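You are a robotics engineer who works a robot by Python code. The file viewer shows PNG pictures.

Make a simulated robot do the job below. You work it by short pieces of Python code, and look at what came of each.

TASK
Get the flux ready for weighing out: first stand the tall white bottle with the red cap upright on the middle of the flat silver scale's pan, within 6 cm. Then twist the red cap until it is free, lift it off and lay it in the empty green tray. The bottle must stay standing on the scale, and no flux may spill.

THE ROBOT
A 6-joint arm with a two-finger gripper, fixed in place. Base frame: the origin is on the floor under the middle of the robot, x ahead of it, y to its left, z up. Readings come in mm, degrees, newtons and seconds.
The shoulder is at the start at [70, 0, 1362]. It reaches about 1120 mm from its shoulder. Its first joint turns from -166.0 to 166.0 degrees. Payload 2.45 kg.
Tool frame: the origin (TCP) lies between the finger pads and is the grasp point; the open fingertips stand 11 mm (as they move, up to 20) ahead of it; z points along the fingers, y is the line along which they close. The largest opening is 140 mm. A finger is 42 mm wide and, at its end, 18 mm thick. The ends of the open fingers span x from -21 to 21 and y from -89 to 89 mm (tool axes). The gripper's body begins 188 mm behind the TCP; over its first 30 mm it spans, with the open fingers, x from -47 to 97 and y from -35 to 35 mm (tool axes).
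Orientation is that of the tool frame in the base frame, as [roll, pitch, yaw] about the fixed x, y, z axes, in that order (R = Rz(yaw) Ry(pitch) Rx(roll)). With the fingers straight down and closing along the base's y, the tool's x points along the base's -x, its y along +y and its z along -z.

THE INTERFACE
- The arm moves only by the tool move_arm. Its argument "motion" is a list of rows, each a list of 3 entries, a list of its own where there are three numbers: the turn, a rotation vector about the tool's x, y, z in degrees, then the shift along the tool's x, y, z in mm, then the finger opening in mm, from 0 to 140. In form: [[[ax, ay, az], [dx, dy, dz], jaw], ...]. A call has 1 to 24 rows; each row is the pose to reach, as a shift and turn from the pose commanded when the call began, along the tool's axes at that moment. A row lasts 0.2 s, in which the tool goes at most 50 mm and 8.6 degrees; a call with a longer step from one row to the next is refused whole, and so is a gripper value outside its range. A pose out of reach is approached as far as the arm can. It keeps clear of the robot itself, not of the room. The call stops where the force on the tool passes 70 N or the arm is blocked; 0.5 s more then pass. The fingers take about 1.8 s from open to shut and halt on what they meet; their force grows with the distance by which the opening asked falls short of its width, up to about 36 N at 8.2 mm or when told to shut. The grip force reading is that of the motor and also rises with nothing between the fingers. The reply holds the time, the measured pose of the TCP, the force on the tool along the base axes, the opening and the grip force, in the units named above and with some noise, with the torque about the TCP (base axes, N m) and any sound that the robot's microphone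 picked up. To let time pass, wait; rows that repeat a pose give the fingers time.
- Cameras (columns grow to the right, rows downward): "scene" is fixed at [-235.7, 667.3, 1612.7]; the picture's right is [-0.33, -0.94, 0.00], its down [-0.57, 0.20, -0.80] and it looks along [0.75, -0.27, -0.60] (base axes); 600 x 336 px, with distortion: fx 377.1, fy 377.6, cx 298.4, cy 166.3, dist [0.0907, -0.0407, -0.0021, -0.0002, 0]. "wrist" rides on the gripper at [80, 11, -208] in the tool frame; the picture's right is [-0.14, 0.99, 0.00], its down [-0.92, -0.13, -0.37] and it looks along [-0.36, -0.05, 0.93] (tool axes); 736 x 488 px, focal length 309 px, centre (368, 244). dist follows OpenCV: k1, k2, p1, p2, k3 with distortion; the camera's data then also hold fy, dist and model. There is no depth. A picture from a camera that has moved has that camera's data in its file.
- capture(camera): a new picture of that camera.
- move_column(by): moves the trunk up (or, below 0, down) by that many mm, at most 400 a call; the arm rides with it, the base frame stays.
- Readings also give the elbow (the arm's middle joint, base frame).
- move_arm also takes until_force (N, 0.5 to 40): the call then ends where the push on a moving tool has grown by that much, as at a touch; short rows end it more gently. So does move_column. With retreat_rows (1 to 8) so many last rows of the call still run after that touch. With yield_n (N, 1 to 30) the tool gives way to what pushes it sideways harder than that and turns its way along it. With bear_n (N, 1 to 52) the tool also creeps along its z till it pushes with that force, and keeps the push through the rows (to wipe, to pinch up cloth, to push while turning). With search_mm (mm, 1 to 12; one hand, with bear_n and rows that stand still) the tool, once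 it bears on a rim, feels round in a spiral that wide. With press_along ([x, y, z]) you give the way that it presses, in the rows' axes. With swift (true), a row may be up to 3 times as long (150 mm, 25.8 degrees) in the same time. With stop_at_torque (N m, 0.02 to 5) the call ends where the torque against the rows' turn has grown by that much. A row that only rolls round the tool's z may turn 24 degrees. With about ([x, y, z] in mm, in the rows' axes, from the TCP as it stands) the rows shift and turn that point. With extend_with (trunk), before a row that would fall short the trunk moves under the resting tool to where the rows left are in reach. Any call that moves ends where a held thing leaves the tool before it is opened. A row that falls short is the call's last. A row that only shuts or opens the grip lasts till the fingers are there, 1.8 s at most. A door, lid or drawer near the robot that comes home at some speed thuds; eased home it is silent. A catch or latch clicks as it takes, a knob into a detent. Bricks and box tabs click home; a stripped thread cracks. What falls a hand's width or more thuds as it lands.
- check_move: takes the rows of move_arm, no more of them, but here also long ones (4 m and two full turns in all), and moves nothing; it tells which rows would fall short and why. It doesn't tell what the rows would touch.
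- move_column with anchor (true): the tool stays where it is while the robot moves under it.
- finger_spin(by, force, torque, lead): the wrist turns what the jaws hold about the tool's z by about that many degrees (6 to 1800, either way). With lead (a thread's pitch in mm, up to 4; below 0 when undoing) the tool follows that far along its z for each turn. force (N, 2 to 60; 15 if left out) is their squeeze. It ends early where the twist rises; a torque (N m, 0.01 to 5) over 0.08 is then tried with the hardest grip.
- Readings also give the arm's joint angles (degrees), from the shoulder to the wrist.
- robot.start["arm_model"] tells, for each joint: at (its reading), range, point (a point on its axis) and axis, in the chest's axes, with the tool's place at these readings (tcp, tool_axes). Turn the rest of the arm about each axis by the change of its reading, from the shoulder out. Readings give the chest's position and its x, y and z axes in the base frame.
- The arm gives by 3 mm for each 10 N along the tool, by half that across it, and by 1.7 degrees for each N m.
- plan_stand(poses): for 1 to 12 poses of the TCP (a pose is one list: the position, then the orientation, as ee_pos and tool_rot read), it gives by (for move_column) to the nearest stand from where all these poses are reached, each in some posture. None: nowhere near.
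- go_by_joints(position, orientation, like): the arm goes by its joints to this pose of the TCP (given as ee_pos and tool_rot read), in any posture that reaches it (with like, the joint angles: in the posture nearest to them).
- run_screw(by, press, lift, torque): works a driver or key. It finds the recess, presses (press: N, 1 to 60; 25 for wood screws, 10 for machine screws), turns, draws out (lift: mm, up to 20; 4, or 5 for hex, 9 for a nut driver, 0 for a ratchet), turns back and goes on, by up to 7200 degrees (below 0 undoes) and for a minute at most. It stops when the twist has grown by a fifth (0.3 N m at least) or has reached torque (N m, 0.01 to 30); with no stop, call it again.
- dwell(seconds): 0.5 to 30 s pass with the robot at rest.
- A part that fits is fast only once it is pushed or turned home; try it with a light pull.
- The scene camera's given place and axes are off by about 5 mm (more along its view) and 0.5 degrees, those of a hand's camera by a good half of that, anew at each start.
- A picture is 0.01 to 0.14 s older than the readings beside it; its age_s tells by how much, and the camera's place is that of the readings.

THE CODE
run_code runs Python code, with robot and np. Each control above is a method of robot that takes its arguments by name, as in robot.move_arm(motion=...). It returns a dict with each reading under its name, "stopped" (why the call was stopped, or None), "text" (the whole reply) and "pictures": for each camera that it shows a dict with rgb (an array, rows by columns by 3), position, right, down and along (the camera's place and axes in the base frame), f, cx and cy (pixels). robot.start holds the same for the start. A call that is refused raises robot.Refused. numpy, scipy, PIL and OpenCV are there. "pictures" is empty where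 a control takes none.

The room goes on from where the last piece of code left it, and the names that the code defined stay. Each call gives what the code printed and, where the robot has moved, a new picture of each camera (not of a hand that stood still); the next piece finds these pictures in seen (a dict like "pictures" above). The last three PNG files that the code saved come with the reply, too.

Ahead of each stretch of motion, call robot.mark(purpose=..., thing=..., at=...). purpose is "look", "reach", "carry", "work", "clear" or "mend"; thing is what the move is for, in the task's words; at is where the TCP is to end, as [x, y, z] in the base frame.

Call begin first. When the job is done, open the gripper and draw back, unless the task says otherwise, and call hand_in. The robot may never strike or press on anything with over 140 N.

Request:
begin()

```text
The code runs in /workdir/runs/start0.
time: 0.0
ee_pos: [581.2, 49.5, 1283.5]
tool_rot: [-179.9, 0.0, 179.9]
ft_force: [0.0, 1.3, 1.6]
ft_torque: [-0.03, 0.03, 0.01]
opening: 140.2
grip_force: 0.1
joint angles: [-5.6, 16.4, 0.0, 101.9, 0.0, 61.7, 5.6]
elbow: [225.9, 14.9, 1749.5]
trunk travel left (down, up): [-172.0, 58.0]
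chest position: [39.8, 0.9, 1362.6]
chest axes: [[1.0, 0.0, 0.0], [0.0, 1.0, 0.0], [0.0, 0.0, 1.0]]
at 0 s; pictures: scene, wrist
```

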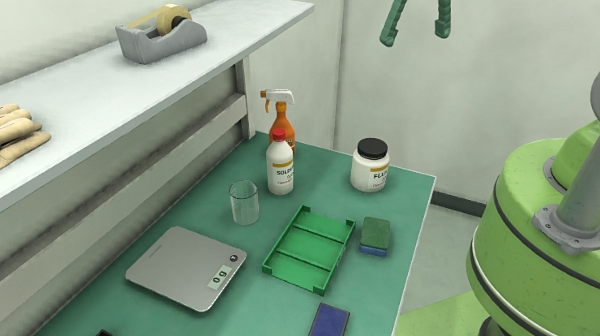

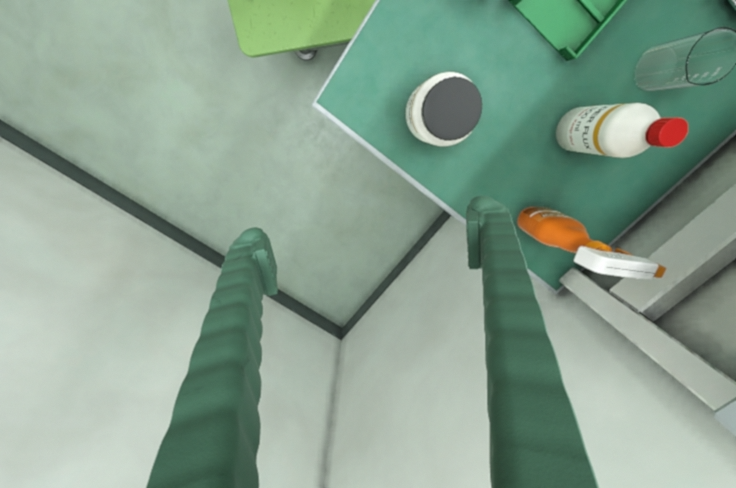

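```python
import numpy as np, cv2
from PIL import Image
s=robot.start
for k,v in s.items():
    if k!='pictures': print(k,':',v)
for c,p in s['pictures'].items():
    print(c,{k:v for k,v in p.items() if k!='rgb'})
    im=Image.fromarray(p['rgb']); im.resize((im.width*3,im.height*3),Image.LANCZOS).save(f'{c}0.png')
print([m for m in dir(robot) if not m.startswith('_')])
```

```text
stopped : None
text : time: 0.0
ee_pos: [581.2, 49.5, 1283.5]
tool_rot: [-179.9, 0.0, 179.9]
ft_force: [0.0, 1.3, 1.6]
ft_torque: [-0.03, 0.03, 0.01]
opening: 140.2
grip_force: 0.1
joint angles: [-5.6, 16.4, 0.0, 101.9, 0.0, 61.7, 5.6]
elbow: [225.9, 14.9, 1749.5]
trunk travel left (down, up): [-172.0, 58.0]
chest position: [39.8, 0.9, 1362.6]
chest axes: [[1.0, 0.0, 0.0], [0.0, 1.0, 0.0], [0.0, 0.0, 1.0]]
time : 0.0
ee_pos : [581.2, 49.5, 1283.5]
tool_rot : [-179.9, 0.0, 179.9]
ft_force : [0.0, 1.3, 1.6]
ft_torque : [-0.03, 0.03, 0.01]
opening : 140.2
grip_force : 0.1
joint angles : [-5.6, 16.4, 0.0, 101.9, 0.0, 61.7, 5.6]
elbow : [225.9, 14.9, 1749.5]
trunk travel left (down, up) : [-172.0, 58.0]
chest position : [39.8, 0.9, 1362.6]
chest axes : [[1.0, 0.0, 0.0], [0.0, 1.0, 0.0], [0.0, 0.0, 1.0]]
arm_model : {'at': [-5.59, 16.4, 0.0, 101.88, 0.0, 61.73, 5.6], 'range': [[-164.0, 164.0], [-84.0, 118.0], [0.0, 0.0], [2.0, 147.0], [-164.0, 164.0], [-115.0, 115.0], [-172.0, 172.0]], 'point': [[30.0, 0.0, -175.0], [30.0, 0.0, 0.0], [65.1, 3.4, 119.7], [185.2, 15.2, 387.8], [311.7, 27.6, 364.8], [540.6, 50.0, 241.1], [540.6, 50.0, 171.1]], 'axis': [[0.0, 0.0, -1.0], [-0.0975, 0.9952, 0.0], [0.0, 0.0, 0.0], [-0.0975, 0.9952, 0.0], [0.8765, 0.0858, -0.4738], [-0.0975, 0.9952, 0.0], [-0.0001, -0.0001, -1.0]], 'slides': [False, False, False, False, False, False, False], 'tcp': [540.6, 50.0, -78.9], 'tool_axes':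 [[-1.0, 0.0, 0.0001], [0.0, 1.0, -0.0001], [-0.0001, -0.0001, -1.0]]}
scene {'position': array([-235.7,  667.3, 1612.7]), 'right': array([-0.3338, -0.9426,  0.    ]), 'down': array([-0.5694,  0.2016, -0.7969]), 'along': array([ 0.7512, -0.266 , -0.6041]), 'f': 377.1, 'cx': 298.4, 'cy': 166.3, 'fy': 377.6, 'dist': array([ 0.0907, -0.0407, -0.0021, -0.0002,  0.    ]), 'model': 'radial', 'age_s': 0.062}
wrist {'position': array([ 500.5,   61. , 1491.8]), 'right': array([1.395e-01, 9.902e-01, 3.000e-04]), 'down': array([ 0.9204, -0.1298,  0.3689]), 'along': array([ 0.3654, -0.0511, -0.9294]), 'f': 308.8, 'cx': 368.0, 'cy': 244.0, 'age_s': 0.032}
['Refused', 'start']
at 0 s; pictures: scene0.png
```

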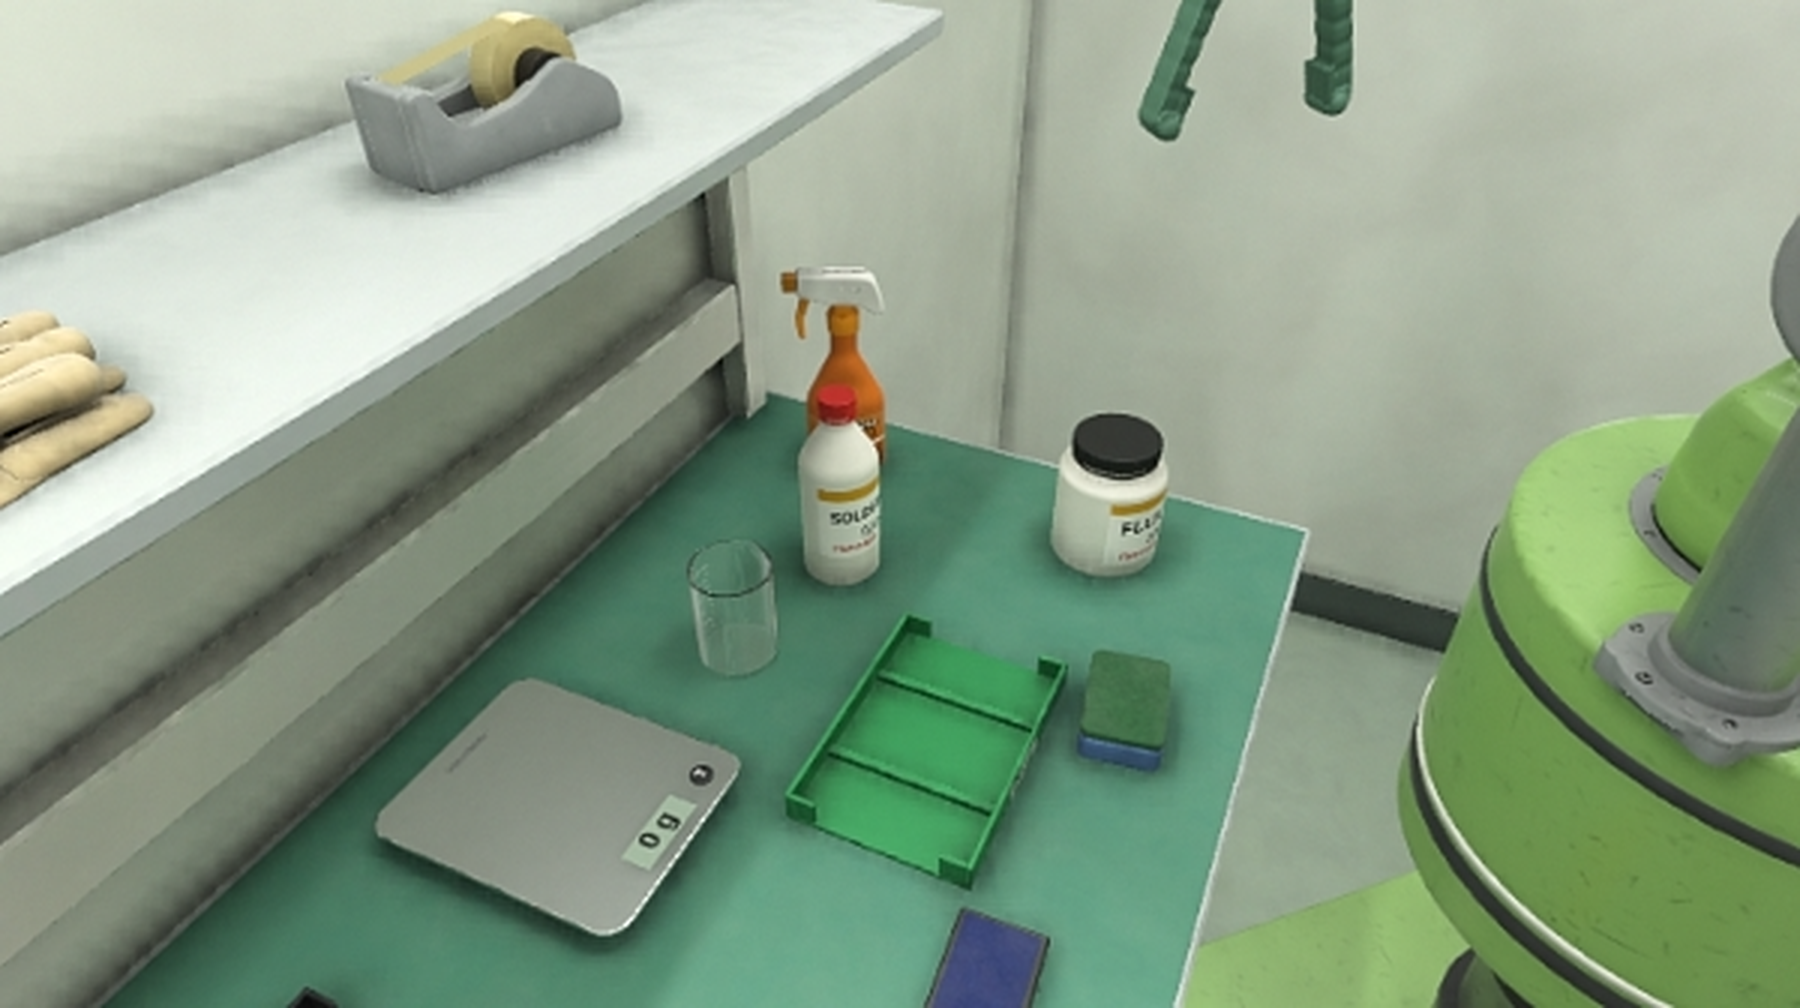

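```python
def avg(cam,n=6):
    ps=[robot.capture(camera=cam)['pictures'][cam] for _ in range(n)]
    p=dict(ps[-1]); p['rgb']=np.mean([q['rgb'].astype(float) for q in ps],0).round().astype(np.uint8)
    for k in ['position','right','down','along']:
        p[k]=np.mean([q[k] for q in ps],0)
    return p
S0=avg('scene'); W0=avg('wrist')
def crop(p,x0,y0,x1,y1,sc,name,pts=None,grid=10):
    im=cv2.resize(p['rgb'][y0:y1,x0:x1],None,fx=sc,fy=sc,interpolation=cv2.INTER_CUBIC).copy()
    if grid:
        for x in range((x0//grid+1)*grid,x1,grid):
            X=int((x-x0+.5)*sc); cv2.line(im,(X,0),(X,8),(255,255,0),1); 
            if x%(2*grid)==0: cv2.putText(im,str(x),(X-12,22),0,.42,(255,255,0),1)
        for y in range((y0//grid+1)*grid,y1,grid):
            Y=int((y-y0+.5)*sc); cv2.line(im,(0,Y),(8,Y),(255,255,0),1); 
            if y%(2*grid)==0: cv2.putText(im,str(y),(10,Y+4),0,.42,(255,255,0),1)
    if pts is not None:
        for q in pts:
            cv2.circle(im,(int(round((q[0]-x0+.5)*sc)),int(round((q[1]-y0+.5)*sc))),1,(255,0,255),-1)
    Image.fromarray(im).save(name)
crop(W0,380,0,736,320,4,'a.png')
crop(S0,220,80,320,230,8,'b.png')
crop(S0,110,190,400,336,5,'c.png')
print(W0['position'],W0['along'])
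```

```text
[ 500.5   61.  1491.8] [ 0.3654 -0.0511 -0.9294]
at 0 s; pictures: a.png, b.png, c.png
```

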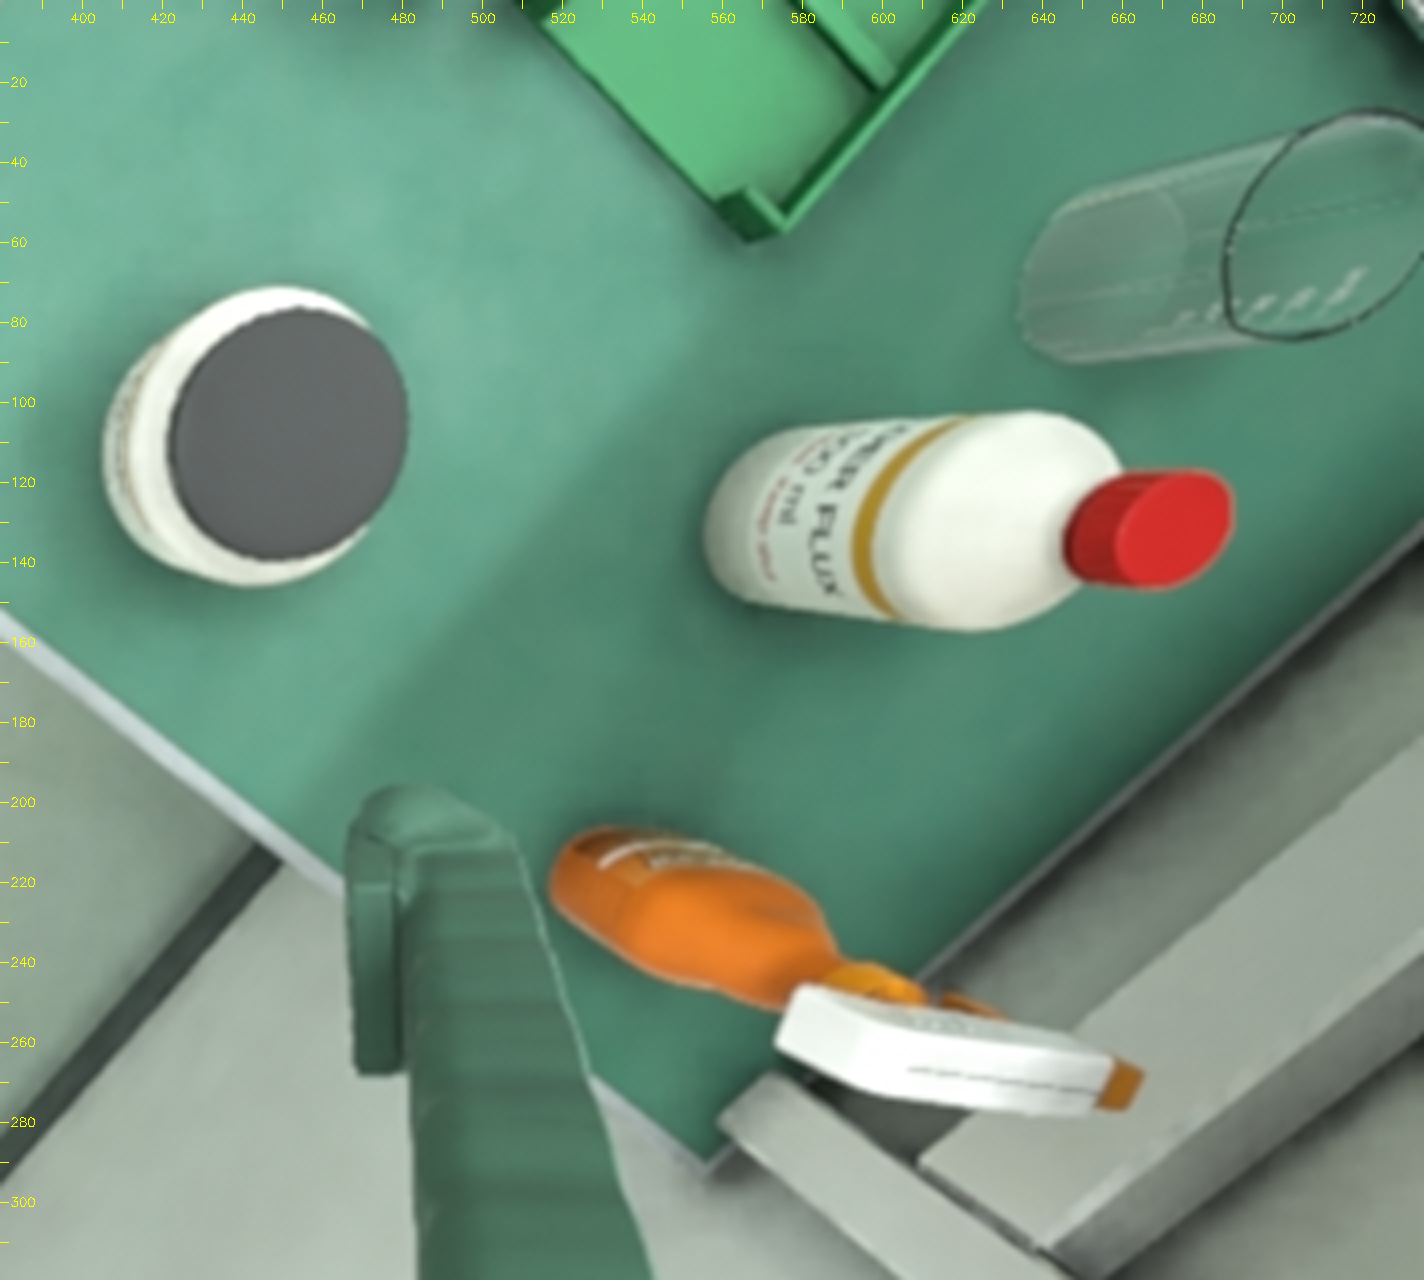

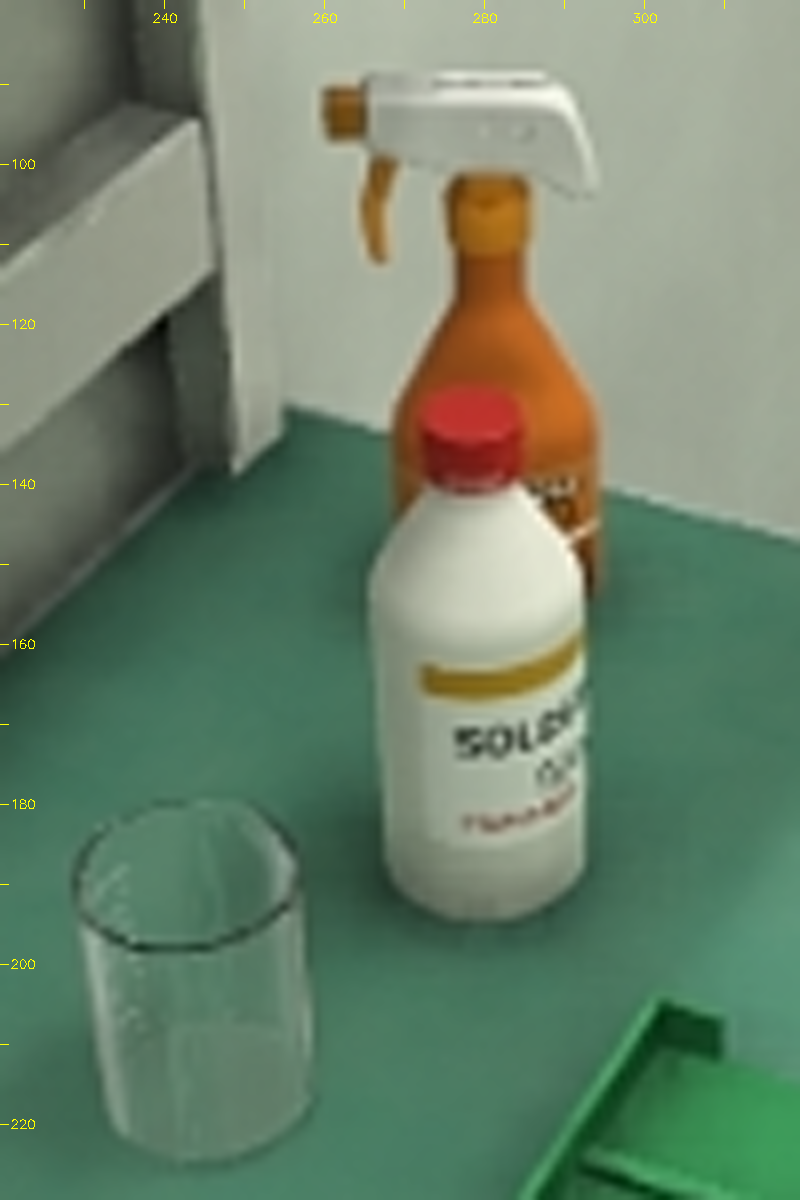

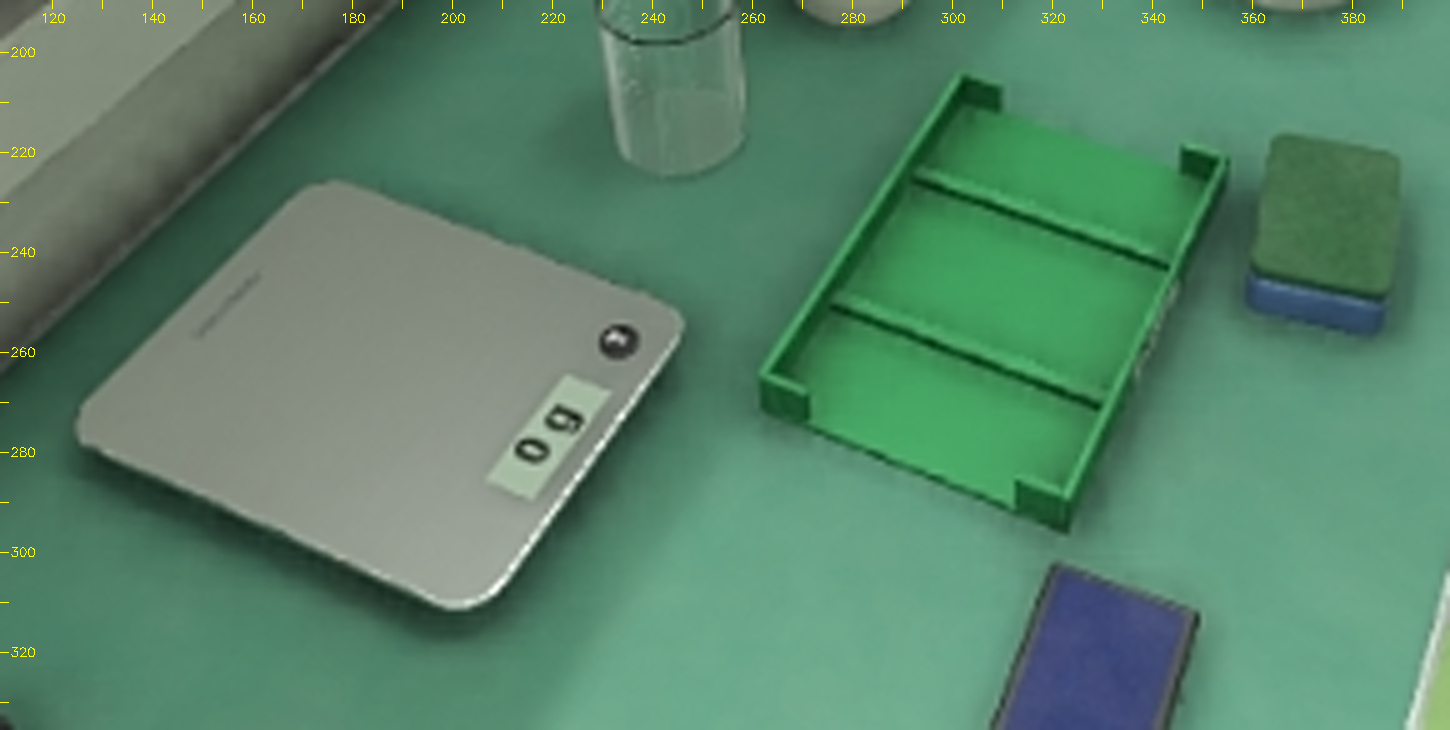

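```python
from scipy.spatial.transform import Rotation as Rot
from scipy.optimize import least_squares
np.set_printoptions(precision=1,suppress=True,linewidth=160)
def KD(p): return np.array([[p['f'],0,p['cx']],[0,p.get('fy',p['f']),p['cy']],[0,0,1.]]), np.array(p.get('dist',np.zeros(5)),float)
def Rc(p): return np.array([p['right'],p['down'],p['along']],float)
def ray(p,u,v):
    K,D=KD(p); n=cv2.undistortPoints(np.array([[[u,v]]],float),K,D)[0,0]
    d=Rc(p).T@np.array([n[0],n[1],1]); return np.array(p['position'],float),d/np.linalg.norm(d)
def proj(p,X):
    K,D=KD(p); X=np.atleast_2d(X).astype(float); c=(X-p['position'])@Rc(p).T
    return cv2.projectPoints(c,np.zeros(3),np.zeros(3),K,D)[0][:,0]
def tri(*obs):
    A=np.zeros((3,3));b=np.zeros(3);rs=[]
    for p,u,v in obs:
        o,d=ray(p,u,v);M=np.eye(3)-np.outer(d,d);A+=M;b+=M@o;rs.append((o,M))
    X=np.linalg.solve(A,b);return X,[round(float(np.linalg.norm(M@(X-o))),1) for o,M in rs]
def onz(p,u,v,z):
    o,d=ray(p,u,v);return o+d*(z-o[2])/d[2]
print('cap top',tri((S0,278.3,131.3),(W0,672.8,131.5)))
print('jar top',tri((S0,372.3,145.5),(W0,451.7,108)))
print('bench front corner',tri((S0,435.8,176.5),(W0,313,104)))
print('bench back corner',tri((S0,255.5,130.3),(W0,556,292)))
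print('tray corner top',tri((S0,302,204.5),(W0,575.5,57.5)))
print('nozzle',tri((S0,260,93.5),(W0,663,272)))
print('beaker top',tri((S0,243,189),(W0,713,56)))
print('fingers',proj(S0,[[581,49.5+79,1272],[581,49.5-79,1272]]))
crop(S0,200,0,340,150,7,'a.png')
crop(S0,0,0,330,336,3,'b.png')
crop(W0,0,0,736,488,2,'c.png',grid=20)
```

```text
cap top (array([ 567.1,  434.6, 1089.7]), [4.9, 4.9])
jar top (array([ 504.2,  183.1, 1029.5]), [7.4, 7.4])
bench front corner (array([463.4, -24.4, 898.9]), [7.2, 7.2])
bench back corner (array([907.1, 425.2, 895.7]), [0.9, 0.9])
tray corner top (array([455.6, 407.9, 922.4]), [4.9, 4.9])
nozzle (array([ 748.1,  436. , 1114. ]), [2.1, 2.1])
beaker top (array([486. , 555.4, 993.9]), [4.3, 4.3])
fingers [[391.9  45.9]
 [445.7  37.8]]
at 0 s; pictures: a.png, b.png, c.png
```

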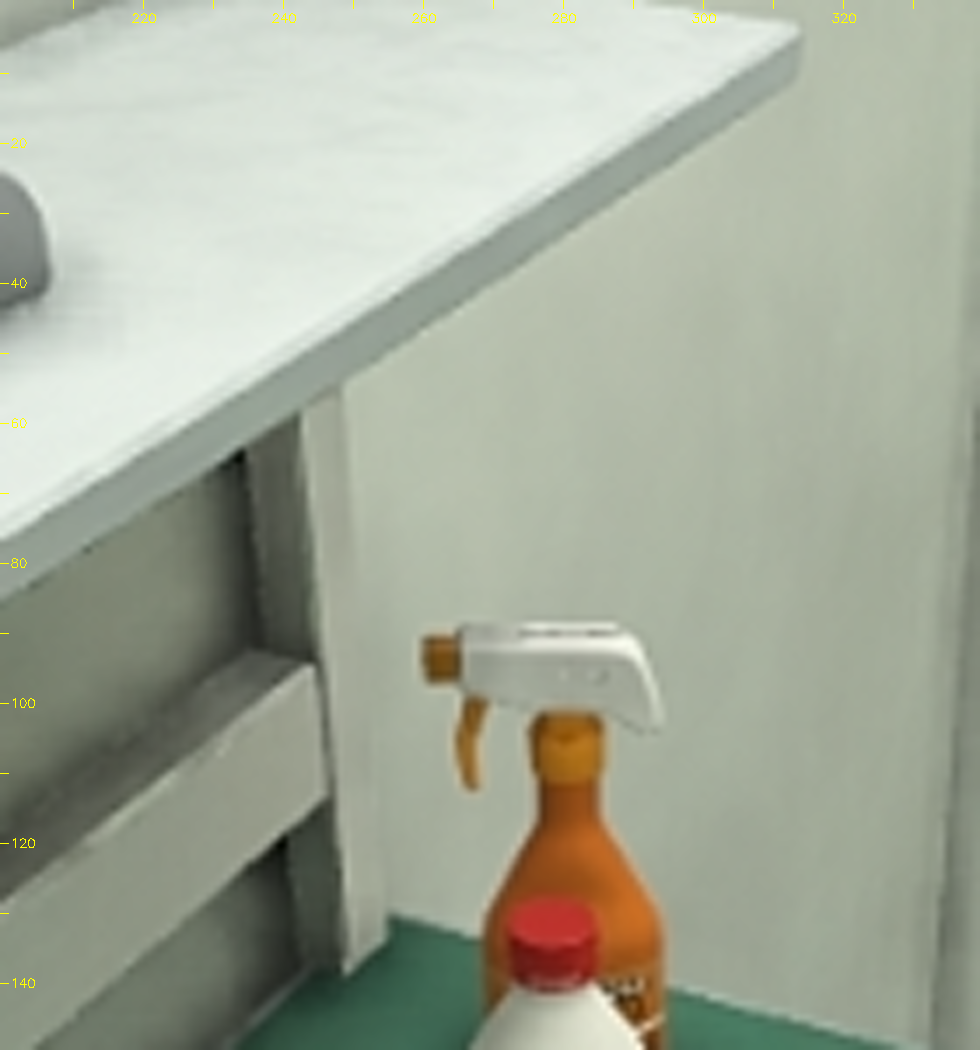

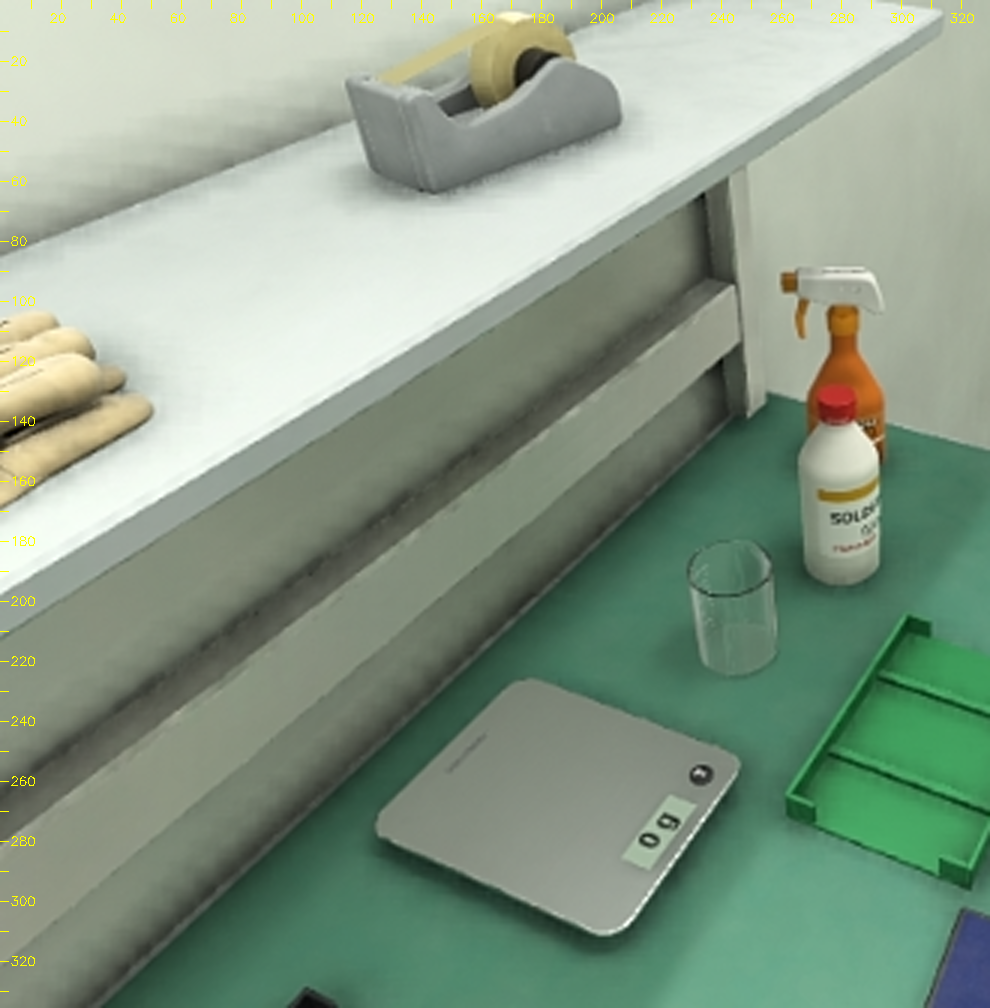

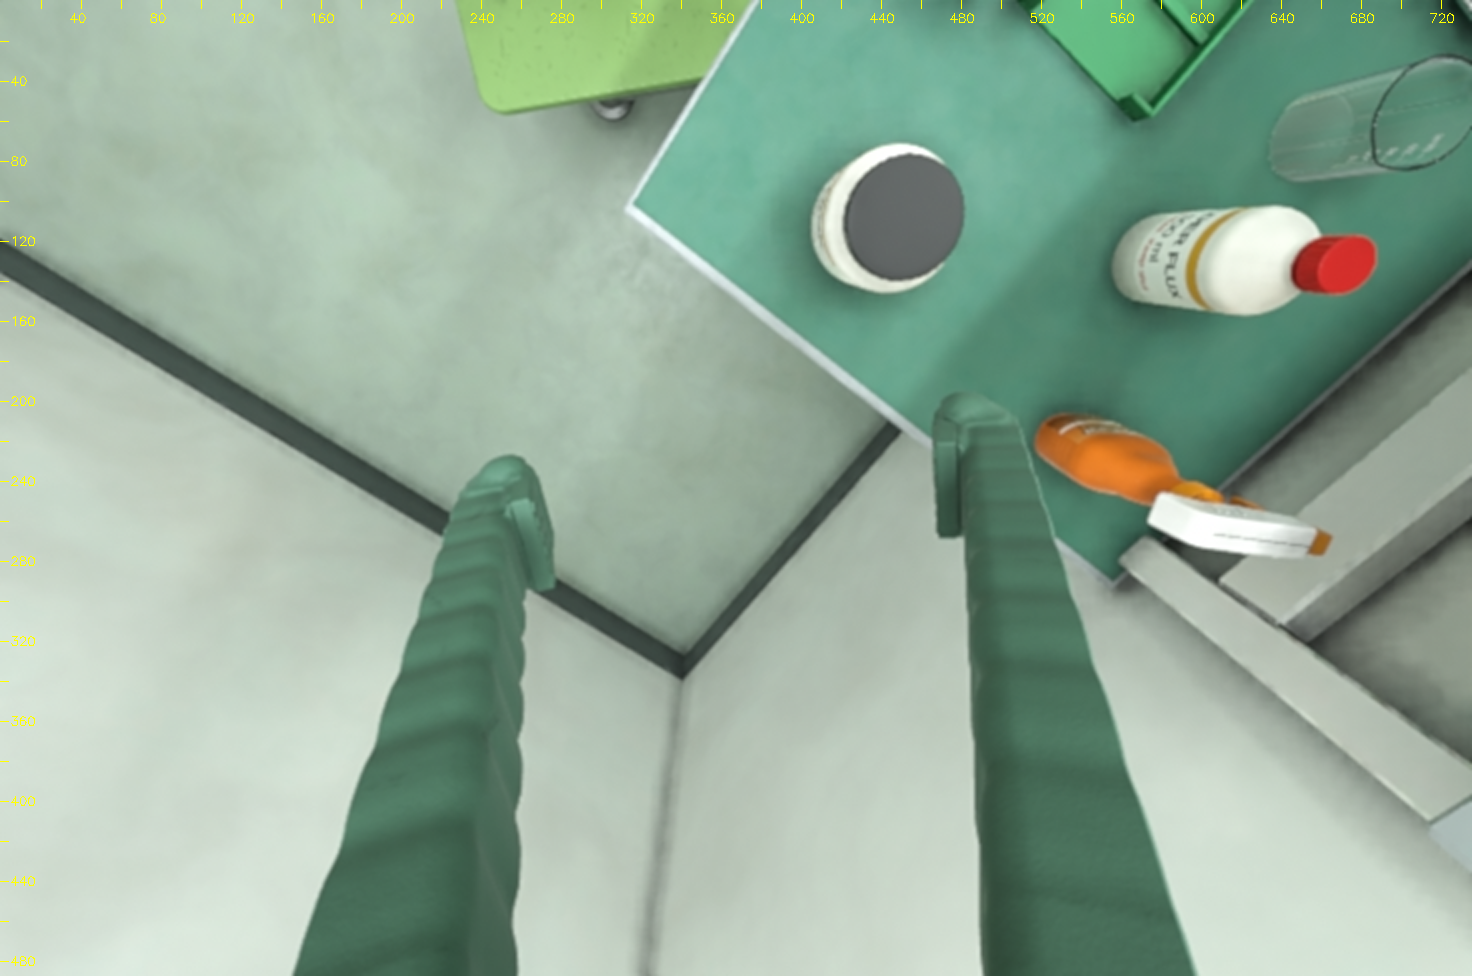

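```python
ZB=897
for pts in ([(435.8,176.5),(393,335)],[(435.8,176.5),(255.5,130.3)],[(243,138.5),(36,335)]):
    a,b=[onz(S0,*q,ZB) for q in pts]; d=b-a; print(a,b,np.degrees(np.arctan2(d[1],d[0])))
for pts in ([(313,104),(375,0)],[(313,104),(556,292)],[(608,243),(735,130)]):
    a,b=[onz(W0,*q,ZB) for q in pts]; d=b-a; print(a,b,np.degrees(np.arctan2(d[1],d[0])))
C0=np.array([463,-24,0.]); ang=np.radians(45); N=np.array([np.cos(ang),np.sin(ang),0]); T=np.array([-N[1],N[0],0])
def B(X): X=np.array(X); return np.array([(X-C0)@N,(X-C0)@T,X[2]])
def onplane(p,u,v,n,c):
    o,d=ray(p,u,v); return o+d*((c-(o-C0)@n)/(d@n))
for t in (-20,0,20,40):
    X=onplane(S0,314,4.3,T,t); print('shelf corner t',t,B(X),'edge pts',B(onz(S0,0,198,X[2])),B(onz(S0,200,76,X[2])),'back',B(onz(S0,0,86,X[2])),B(onz(S0,216,0,X[2])))
    print('  wrist', B(onplane(W0,715,411,T,t)),B(onplane(W0,735,399,T,t)),B(onplane(W0,735,436,T,t)))
print('post foot',B(onz(S0,248.7,138.7,ZB)),B(onz(S0,255,133.5,ZB)),B(onz(W0,559,280,ZB)),B(onz(W0,573,267.5,ZB)))
print('cap',B([567,434.6,1090]))
sc=[onz(S0,*q,ZB+18) for q in [(173,223),(250,252),(204,316),(121,276)]]
print('scale',np.array(sc),np.mean(sc,0),B(np.mean(sc,0)),[B(x) for x in sc])
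tr=[onz(S0,*q,ZB+25) for q in [(302,204.5),(355,221),(323.5,290),(261.5,264)]]
print('tray',np.array(tr),np.mean(tr,0),[B(x) for x in tr])
print('beaker',B([486,555,994]),'nozzle',B([748,436,1114]),'shoulder',B([70,0,1362]),'cam',B(S0['position']))
crop(W0,636,330,736,488,6,'a.png')
```

```text
[468.4 -19.5 897. ] [ 78.5 360.  897. ] 135.77987301629238
[468.4 -19.5 897. ] [906.5 425.9 897. ] 45.474245632981045
[868.6 480.1 897. ] [ 315.  1008.5  897. ] 136.33505441208544
[458.9 -30.4 897. ] [325.7  97.  897. ] 136.24938991764486
[458.9 -30.4 897. ] [905.3 423.6 897. ] 45.487097553054205
[801.5 520.6 897. ] [607.4 716.3 897. ] 134.7674220480566
shelf corner t -20 [ 426.3  -20.  1334.5] edge pts [ 414.   838.8 1334.5] [ 421.   490.  1334.5] back [ 674.7  666.7 1334.5] [ 686.7   62.8 1334.5]
  wrist [3866.3  -20.  -447.1] [-1546.4   -20.   2328.3] [2056.7  -20.   584.5]
shelf corner t 0 [ 417.7    0.  1340.1] edge pts [ 405.7  841.6 1340.1] [ 412.5  499.8 1340.1] back [ 661.2  673.  1340.1] [ 672.9   81.1 1340.1]
  wrist [2455.7   -0.   276.5] [-936.9    0.  2016.1] [1321.4   -0.   923.1]
shelf corner t 20 [ 409.1   20.  1345.6] edge pts [ 397.3  844.5 1345.6] [ 404.   509.6 1345.6] back [ 647.6  679.3 1345.6] [ 659.1   99.5 1345.6]
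  wrist [1045.    20.  1000.2] [-327.5   20.  1703.9] [ 586.1   20.  1261.7]
shelf corner t 40 [ 400.5   40.  1351.2] edge pts [ 388.9  847.4 1351.2] [ 395.5  519.5 1351.2] back [ 634.   685.6 1351.2] [ 645.3  117.8 1351.2]
  wrist [-365.7   40.  1723.8] [ 282.    40.  1391.7] [-149.1   40.  1600.4]
post foot [624.8  62.2 897. ] [622.4  23.7 897. ] [611.1  27.5 897. ] [611.4  65.5 897. ]
cap [ 397.8  250.7 1090. ]
scale [[513.7 738.9 915. ]
 [356.1 578.3 915. ]
 [230.  701.6 915. ]
 [387.7 856.4 915. ]] [371.9 718.8 915. ] [460.8 589.7 915. ] [array([575.3, 503.6, 915. ]), array([350.3, 501.4, 915. ]), array([348.3, 677.8, 915. ]), array([569.3, 675.7, 915. ])]
tray [[460.8 410.5 922. ]
 [358.7 304.4 922. ]
 [199.6 457.1 922. ]
 [308.  562.8 922. ]] [331.8 433.7 922. ] [array([305.6, 308.8, 922. ]), array([158.5, 306. , 922. ]), array([153.9, 526.5, 922. ]), array([305.4, 524.5, 922. ])]
beaker [425.7 393.2 994. ] nozzle [ 526.8  123.7 1114. ] shoulder [-260.9  294.9 1362. ] cam [  -5.2  982.9 1612.7]
at 0 s; pictures: a.png
```

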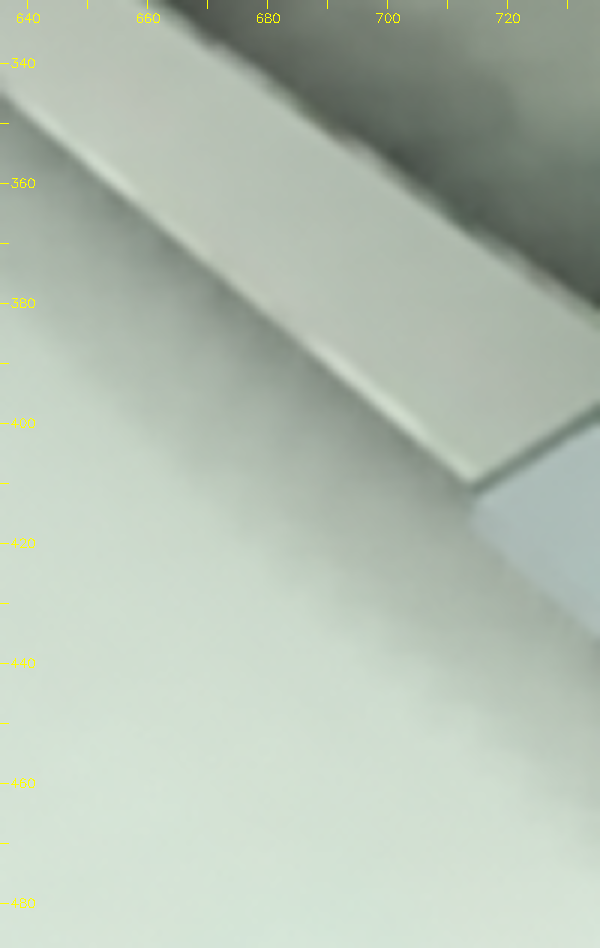

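```python
for s_,w_ in [((314,4.3),(714,417)),((313.5,10.5),(714,412))]:
    X,e=tri((S0,*s_),(W0,*w_)); print('shelf corner',X,B(X),e)
crop(S0,365,0,465,60,12,'a.png')
crop(W0,200,180,560,340,4,'b.png')
# bottle profile from the scene camera
cx,cy=567,434.6
def prof(p,ul,ur,v,c):
    o,d=ray(p,(ul+ur)/2,v); h=d[:2]/np.linalg.norm(d[:2]); s=((np.array(c)-o[:2])@h)/np.linalg.norm(d[:2])
    _,d1=ray(p,ul,v);_,d2=ray(p,ur,v); return (o+s*d)[2], s*np.linalg.norm(d1-d2)
for a in [(272,284.7,131.3),(272.2,284.5,137),(272,285,141),(265.6,292.5,155),(267.3,292.6,186)]:
    print(a,prof(S0,*a,(cx,cy)))
```

```text
shelf corner [ 730.6  279.2 1340.2] [ 403.7   25.2 1340.2] [7.6, 7.6]
shelf corner [ 730.1  282.7 1330.8] [ 405.7   28.  1330.8] [2.2, 2.2]
(272, 284.7, 131.3) (np.float64(1093.9525846845163), np.float64(32.82307771421673))
(272.2, 284.5, 137) (np.float64(1076.535820573181), np.float64(32.139676151862076))
(272, 285, 141) (np.float64(1064.0629522650133), np.float64(34.234160574674135))
(265.6, 292.5, 155) (np.float64(1018.8169304712329), np.float64(72.7834611356425))
(267.3, 292.6, 186) (np.float64(909.123055308381), np.float64(72.91638090278579))
at 0 s; pictures: a.png, b.png
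```

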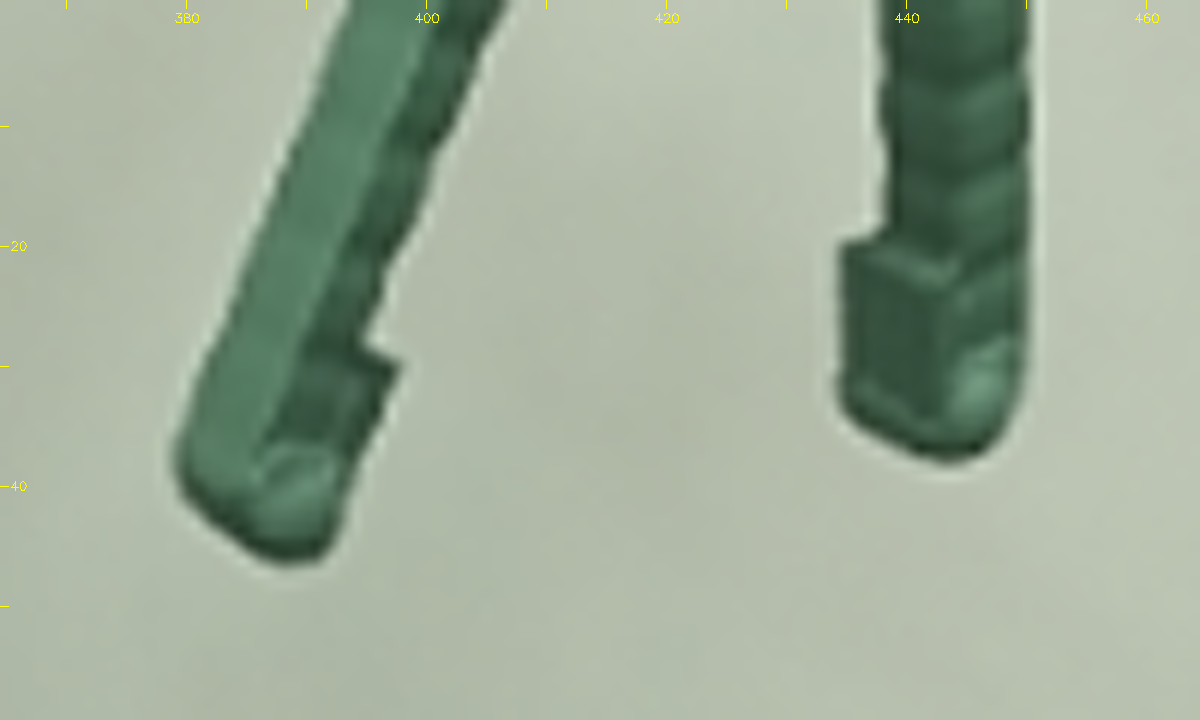

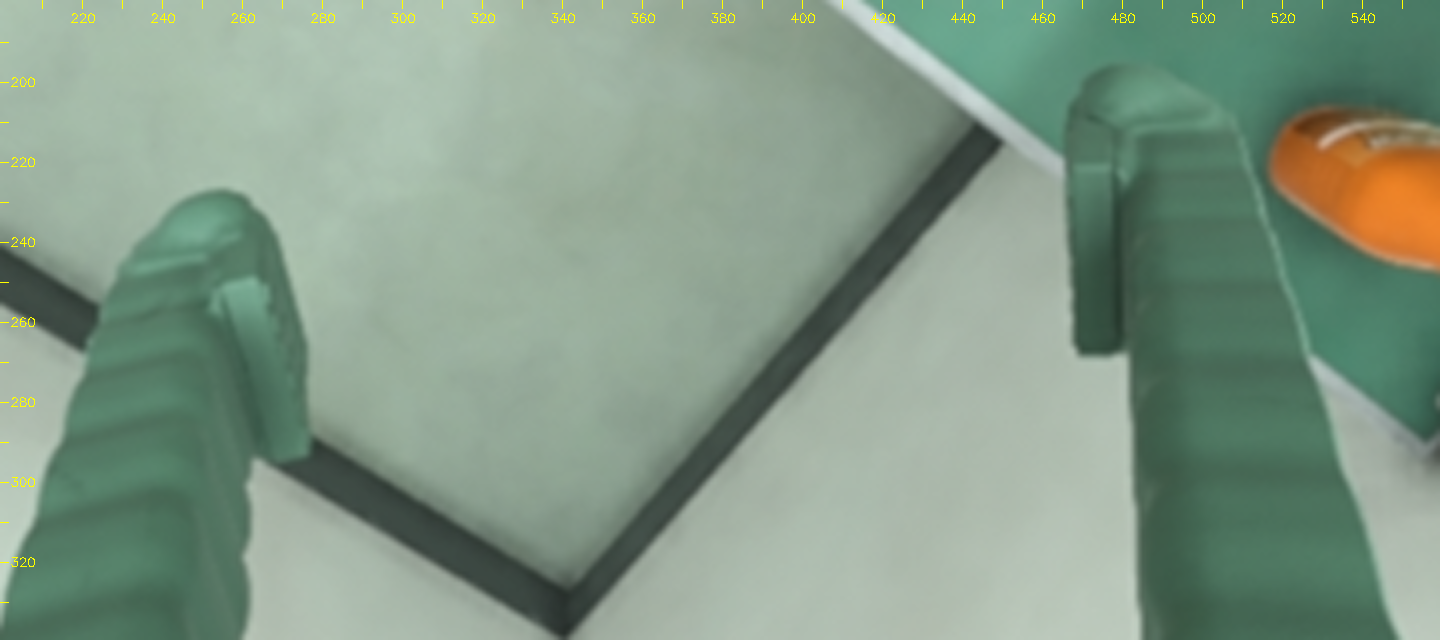

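```python
AM=s['arm_model']; CH=np.array([40,0,1362.5]); JI=[0,1,3,4,5,6]
def fk(q6,ch=CH):
    q=np.array(AM['at'],float); q[JI]=q6
    R=np.eye(3);t=np.zeros(3);pts=[]
    for i in JI:
        p=np.array(AM['point'][i]);a=np.array(AM['axis'][i]);pts.append(R@p+t+ch)
        Ri=Rot.from_rotvec(a/np.linalg.norm(a)*np.radians(q[i]-AM['at'][i])).as_matrix()
        t=t+R@(p-Ri@p);R=R@Ri
    return R@np.array(AM['tcp'])+t+ch,R@np.array(AM['tool_axes']).T,np.array(pts)
def ik(P,R,q0,ch=CH):
    def f(q):
        p,r,_=fk(q,ch);return np.r_[p-P,300*Rot.from_matrix(r@R.T).as_rotvec()]
    r=least_squares(f,q0);return r.x,np.linalg.norm(r.fun)
def RT(psi,th):
    return Rot.from_euler('z',psi,degrees=True).as_matrix()@Rot.from_euler('y',-th,degrees=True).as_matrix()@np.diag([-1.,1,-1])
Q0=np.array(AM['at'])[JI]
for th in (60,70,80):
    print('th',th)
    q=np.array([-67,20,110,0,-30,0.])
    out=[]
    for rng in (range(67,-30,-15),range(67,150,15)):
        qq=q.copy()
        for psi in rng:
            qq,e=ik(np.array([368,715,1110.]),RT(psi,th),qq);pts=fk(qq)[2]
            out.append((psi,qq.copy(),round(e,1),B(pts[4]),B(pts[2])))
    for o in sorted(out,key=lambda o:o[0]):print(*o)
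    print('bottle',ik(np.array([567,435,1092.]),RT(41,th),np.array([-41,20,120,0,-40,0.])))
# pad corners from the wrist picture, in tool axes
R0=RT(0,0);P0=np.array([580.6,50,1283.6])
for uv in [(265,250),(276.5,293.5),(263,232),(276,268)]:
    o,d=ray(W0,*uv);o=R0.T@(o-P0);d=R0.T@d
    print(uv,[o+d*(y-o[1])/d[1] for y in (-64,-67,-70,-74)])
```

```text
th 60
-23 [-87.2  90.8  11.4 124.  -98.3 -69. ] 17.7 [ 331.2  831.6 1274.4] [  46.9  573.9 1316.7]
-8 [-88.2  73.1  49.8 118.7 -78.9 -58.3] 0.0 [ 288.6  811.1 1270. ] [  37.7  575.4 1444.9]
7 [-88.1  62.4  73.9 106.2 -63.  -50. ] 0.0 [ 237.   760.3 1270. ] [  22.   559.3 1519.8]
22 [-86.2  55.3  90.7  87.5 -51.3 -40.1] 0.0 [ 200.3  698.  1270. ] [  13.9  535.1 1566.2]
37 [-82.   50.5 103.   62.  -43.9 -27. ] 0.0 [ 180.9  628.3 1270. ] [  15.8  503.7 1596. ]
52 [-75.6  47.7 110.8  32.  -40.9 -12.9] 0.0 [ 180.3  555.9 1270. ] [  27.3  465.4 1612.6]
67 [-67.6  46.8 113.6   0.8 -40.3  -0.3] 0.0 [ 198.4  485.9 1270. ] [  44.4  421.8 1618.1]
67 [-67.6  46.8 113.6   0.8 -40.3  -0.3] 0.0 [ 198.4  485.9 1270. ] [  44.4  421.8 1618.1]
82 [-59.5  47.6 111.  -30.5 -40.8  12.3] 0.0 [ 234.1  422.9 1270. ] [  62.9  378.6 1613.2]
97 [-53.   50.4 103.5 -60.6 -43.7  26.3] 0.0 [ 284.8  371.3 1270. ] [  81.7  342.9 1597.1]
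112 [-48.7  55.   91.4 -86.4 -50.8  39.5] 0.0 [ 347.1  334.6 1270. ] [ 102.3  318.6 1568. ]
127 [ -46.7   62.    74.8 -105.4  -62.3   49.6] 0.0 [ 416.8  315.3 1270. ] [ 125.   306.5 1522.6]
142 [ -46.5   72.4   51.3 -118.2  -78.    57.9] 0.0 [ 489.2  314.7 1270. ] [ 147.7  305.6 1449.8]
bottle (array([-41.3,  44.2, 132.1,   0.3, -56.3,  -0. ]), np.float64(4.2424491982594455e-12))
th 70
-23 [ -88.9   94.1   11.4  115.5 -100.3  -67.4] 28.5 [ 310.4  844.5 1228.5] [  36.1  580.6 1292.8]
-8 [-90.   79.2  44.8 111.  -85.2 -55.5] 0.0 [ 274.4  829.9 1219.4] [  33.4  589.1 1401.1]
7 [-90.   67.3  72.4  98.2 -70.5 -43. ] 0.0 [ 218.4  774.8 1219.4] [  21.2  577.4 1486.2]
22 [-88.2  60.1  90.8  79.1 -61.1 -30.6] 0.0 [ 178.6  707.2 1219.4] [  16.6  555.3 1535.2]
37 [-83.8  55.5 104.1  54.8 -57.  -17.7] 0.0 [ 157.6  631.5 1219.4] [  23.9  524.  1565.2]
52 [-76.7  53.  112.5  27.9 -57.   -7.2] 0.0 [ 156.9  553.  1219.4] [  42.1  482.1 1581.1]
67 [-67.6  52.2 115.6   0.7 -57.7  -0.1] 0.0 [ 176.6  477.  1219.4] [  65.1  430.6 1586.1]
67 [-67.6  52.2 115.6   0.7 -57.7  -0.1] 0.0 [ 176.6  477.  1219.4] [  65.1  430.6 1586.1]
82 [-58.4  52.9 112.8 -26.6 -57.    6.8] 0.0 [ 215.2  408.7 1219.4] [  85.3  377.6 1581.6]
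97 [-51.2  55.3 104.6 -53.5 -56.9  17.1] 0.0 [ 270.3  352.7 1219.4] [ 101.8  334.4 1566.3]
112 [-46.7  59.8  91.5 -78.1 -60.7  30. ] 0.0 [ 337.9  312.9 1219.4] [ 118.7  306.3 1537.1]
127 [-44.7  66.9  73.4 -97.4 -69.9  42.4] 0.0 [ 413.6  291.9 1219.4] [ 137.4  293.1 1489.2]
142 [ -44.7   78.4   46.6 -110.5  -84.3   54.7] 0.0 [ 492.1  291.3 1219.4] [ 154.7  292.9 1407.1]
bottle (array([-41.3,  51.9, 132.9,   0.3, -74.8,   0. ]), np.float64(3.327019550582561e-10))
th 80
-23 [ -90.    97.6   11.4  107.1 -102.5  -66.3] 39.8 [ 292.5  849.1 1180.8] [  26.7  583.  1268. ]
-8 [-91.1  86.8  37.  103.3 -91.8 -55.2] 0.0 [ 265.7  841.4 1165.5] [  28.9  595.6 1345.9]
7 [-91.3  73.2  69.   91.7 -78.6 -38.5] 0.0 [ 207.   783.7 1165.5] [  22.5  591.  1444.5]
22 [-89.4  66.   88.7  73.6 -71.4 -24.7] 0.0 [ 165.3  712.8 1165.5] [  22.   572.4 1495.4]
37 [-85.   61.7 102.7  51.2 -69.8 -12.3] 0.0 [ 143.3  633.6 1165.5] [  34.4  542.3 1524.5]
52 [-77.4  59.6 111.5  26.4 -72.   -4. ] 0.0 [ 142.6  551.3 1165.5] [  59.   498.2 1538.7]
67 [-67.6  59.  114.7   0.6 -73.6  -0.1] 0.0 [ 163.2  471.6 1165.5] [  87.2  440.  1542.7]
67 [-67.6  59.  114.7   0.6 -73.6  -0.1] 0.0 [ 163.2  471.6 1165.5] [  87.2  440.  1542.7]
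82 [-57.8  59.5 111.8 -25.2 -72.1   3.7] 0.0 [ 203.7  400.  1165.5] [ 108.6  378.5 1539.1]
97 [-50.1  61.5 103.2 -50.  -69.9  11.8] 0.0 [ 261.4  341.4 1165.5] [ 122.4  329.  1525.5]
112 [-45.5  65.7  89.5 -72.6 -71.2  24. ] 0.0 [ 332.3  299.6 1165.5] [ 134.7  298.  1497.2]
127 [-43.5  72.7  70.2 -90.9 -78.1  37.8] 0.0 [ 411.6  277.6 1165.5] [ 148.1  284.4 1447.7]
142 [ -43.6   85.7   39.4 -103.   -91.    54. ] 0.0 [ 493.8  276.9 1165.5] [ 156.8  284.9 1353.8]
bottle (array([-41.4,  60.6, 130.8,   0.4, -91.4,   0.1]), np.float64(6.524990529207717e-13))
(265, 250) [array([ 14.3, -64. , -28. ]), array([ 11.7, -67. , -20.8]), array([  9. , -70. , -13.6]), array([  5.5, -74. ,  -4. ])]
(276.5, 293.5) [array([-16.7, -64. , -29.5]), array([-20.6, -67. , -22.4]), array([-24.5, -70. , -15.2]), array([-29.6, -74. ,  -5.7])]
(263, 232) [array([ 24.8, -64. , -23.3]), array([ 22.6, -67. , -15.9]), array([ 20.4, -70. ,  -8.5]), array([ 17.4, -74. ,   1.4])]
(276, 268) [array([ -3.1, -64. , -18.5]), array([ -6.5, -67. , -10.9]), array([ -9.8, -70. ,  -3.4]), array([-14.2, -74. ,   6.8])]
at 0 s; pictures: none, as the robot has not moved
```

```python
cur={'P':np.array([580.8,50.0,1283.6]),'R':RT(0,0),'jaw':140.}
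def rows_of(poses):
    return [[Rot.from_matrix(cur['R'].T@R).as_rotvec(degrees=True).round(3).tolist(),(cur['R'].T@(np.array(P)-cur['P'])).round(2).tolist(),float(j)] for P,R,j in poses]
def steps(poses):
    Ps=[cur['P']]+[np.array(p[0]) for p in poses];Rs=[cur['R']]+[p[1] for p in poses]
    return max(np.linalg.norm(a-b) for a,b in zip(Ps,Ps[1:])),max(np.degrees(Rot.from_matrix(a.T@b).magnitude()) for a,b in zip(Rs,Rs[1:]))
def meas(r): return np.array(r['ee_pos']),Rot.from_euler('xyz',r['tool_rot'],degrees=True).as_matrix()
def angs(R):
    z=R[:,2];y=R[:,1];return np.degrees([np.arctan2(-y[0],y[1]),np.arccos(-z[2]),np.arcsin(y[2])])
def go(poses,**kw):
    r=robot.move_arm(motion=rows_of(poses),**kw)
    cur.update(P=np.array(poses[-1][0],float),R=poses[-1][1],jaw=poses[-1][2])
    P,R=meas(r);print(r['text']);print('stopped',r['stopped'],'| meas-cmd',P-cur['P'],'psi,th,roll',angs(R))
    return r
def ease(n,a=.25):
    t=np.arange(1,n+1)/n;v=1/(1-a)
    return np.where(t<a,v*t*t/(2*a),np.where(t>1-a,1-v*(1-t)**2/(2*a),v*(t-a/2)))
TH=65
Rg=RT(41.2,TH);Ppre=np.array([567,435,1093.])-65*Rg[:,2]
qpre,e=ik(Ppre,Rg,np.array([-41,45,135,0,-65,0.]));print(Ppre,qpre,e)
path=[]
for u in ease(14):
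    P,R,pts=fk(Q0+u*(qpre-Q0));path.append((P,R,140-u*70));print(P,B(P),angs(R),'wrist',B(pts[4]),'cam',P+R@[97,0,-200])
print(steps(path));print(robot.check_move(motion=rows_of(path))['text'])
```

```text
[ 522.7  396.2 1120.5] [-41.2  42.6 143.3  -0.  -70.9   0. ] 3.1181168941424985e-13
[ 585.1   54.8 1276.9] [ 142.1  -30.6 1276.9] [0.6 0.9 0.1] wrist [ 138.2  -27.5 1596.9] cam [ 485.    53.6 1475.4]
[ 597.6   69.7 1257.6] [ 161.5  -28.9 1257.6] [2.3 3.5 0.3] wrist [ 145.8  -16.9 1577. ] cam [ 488.7   64.4 1451.3]
[ 615.6   95.7 1227.5] [ 192.6  -23.3 1227.5] [5.1 8.  0.7] wrist [ 156.3    2.2 1544.4] cam [ 492.7   82.6 1412.2]
[ 633.9  132.4 1191.3] [ 231.4  -10.2 1191.3] [ 9.  13.9  1. ] wrist [ 165.9   30.4 1501.9] cam [ 493.9  107.2 1362.1]
[ 645.3  171.6 1159.4] [ 267.2    9.4 1159.4] [13.  20.1  1.3] wrist [ 170.3   61.8 1459.9] cam [ 490.4  132.2 1314. ]
[ 649.   210.7 1133.8] [ 297.5   34.4 1133.8] [17.  26.3  1.5] wrist [ 169.    94.4 1420.6] cam [ 482.2  156.  1270.1]
[ 645.3  248.8 1114.5] [ 321.8   64.  1114.5] [21.  32.5  1.5] wrist [ 162.   127.3 1384.4] cam [ 469.8  178.1 1231.1]
[ 634.5  284.9 1101.8] [ 339.7   97.2 1101.8] [25.  38.7  1.4] wrist [ 149.6  159.7 1351.5] cam [ 453.6  197.9 1197.3]
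[ 617.   318.  1095.6] [ 350.7  132.9 1095.6] [29.  44.9  1.2] wrist [ 132.4  190.7 1322.4] cam [ 434.1  215.1 1168.9]
[ 593.5  347.3 1096.1] [ 354.8  170.3 1096.1] [32.8 51.1  0.9] wrist [ 110.8  219.6 1297.1] cam [ 412.   229.3 1146.3]
[ 565.9  371.4 1102.7] [ 352.3  206.9 1102.7] [36.5 57.   0.6] wrist [  86.5  244.9 1276.7] cam [ 388.6  240.1 1130.1]
[ 542.7  386.3 1111.3] [ 346.4  233.8 1111.3] [39.1 61.5  0.3] wrist [  66.7  261.8 1264.2] cam [ 370.4  246.1 1121.6]
[ 527.8  393.9 1118. ] [ 341.3  249.7 1118. ] [40.7 64.1  0.1] wrist [  54.2  271.2 1257.7] cam [ 359.2  249.  1118. ]
[ 522.7  396.2 1120.5] [ 339.3  254.9 1120.5] [41.2 65.   0. ] wrist [  49.9  274.1 1255.7] cam [ 355.4  249.8 1117.1]
(np.float64(54.703774406298805), np.float64(7.318622345141964))
every row is in reach
at 0 s; pictures: scene, wrist
```

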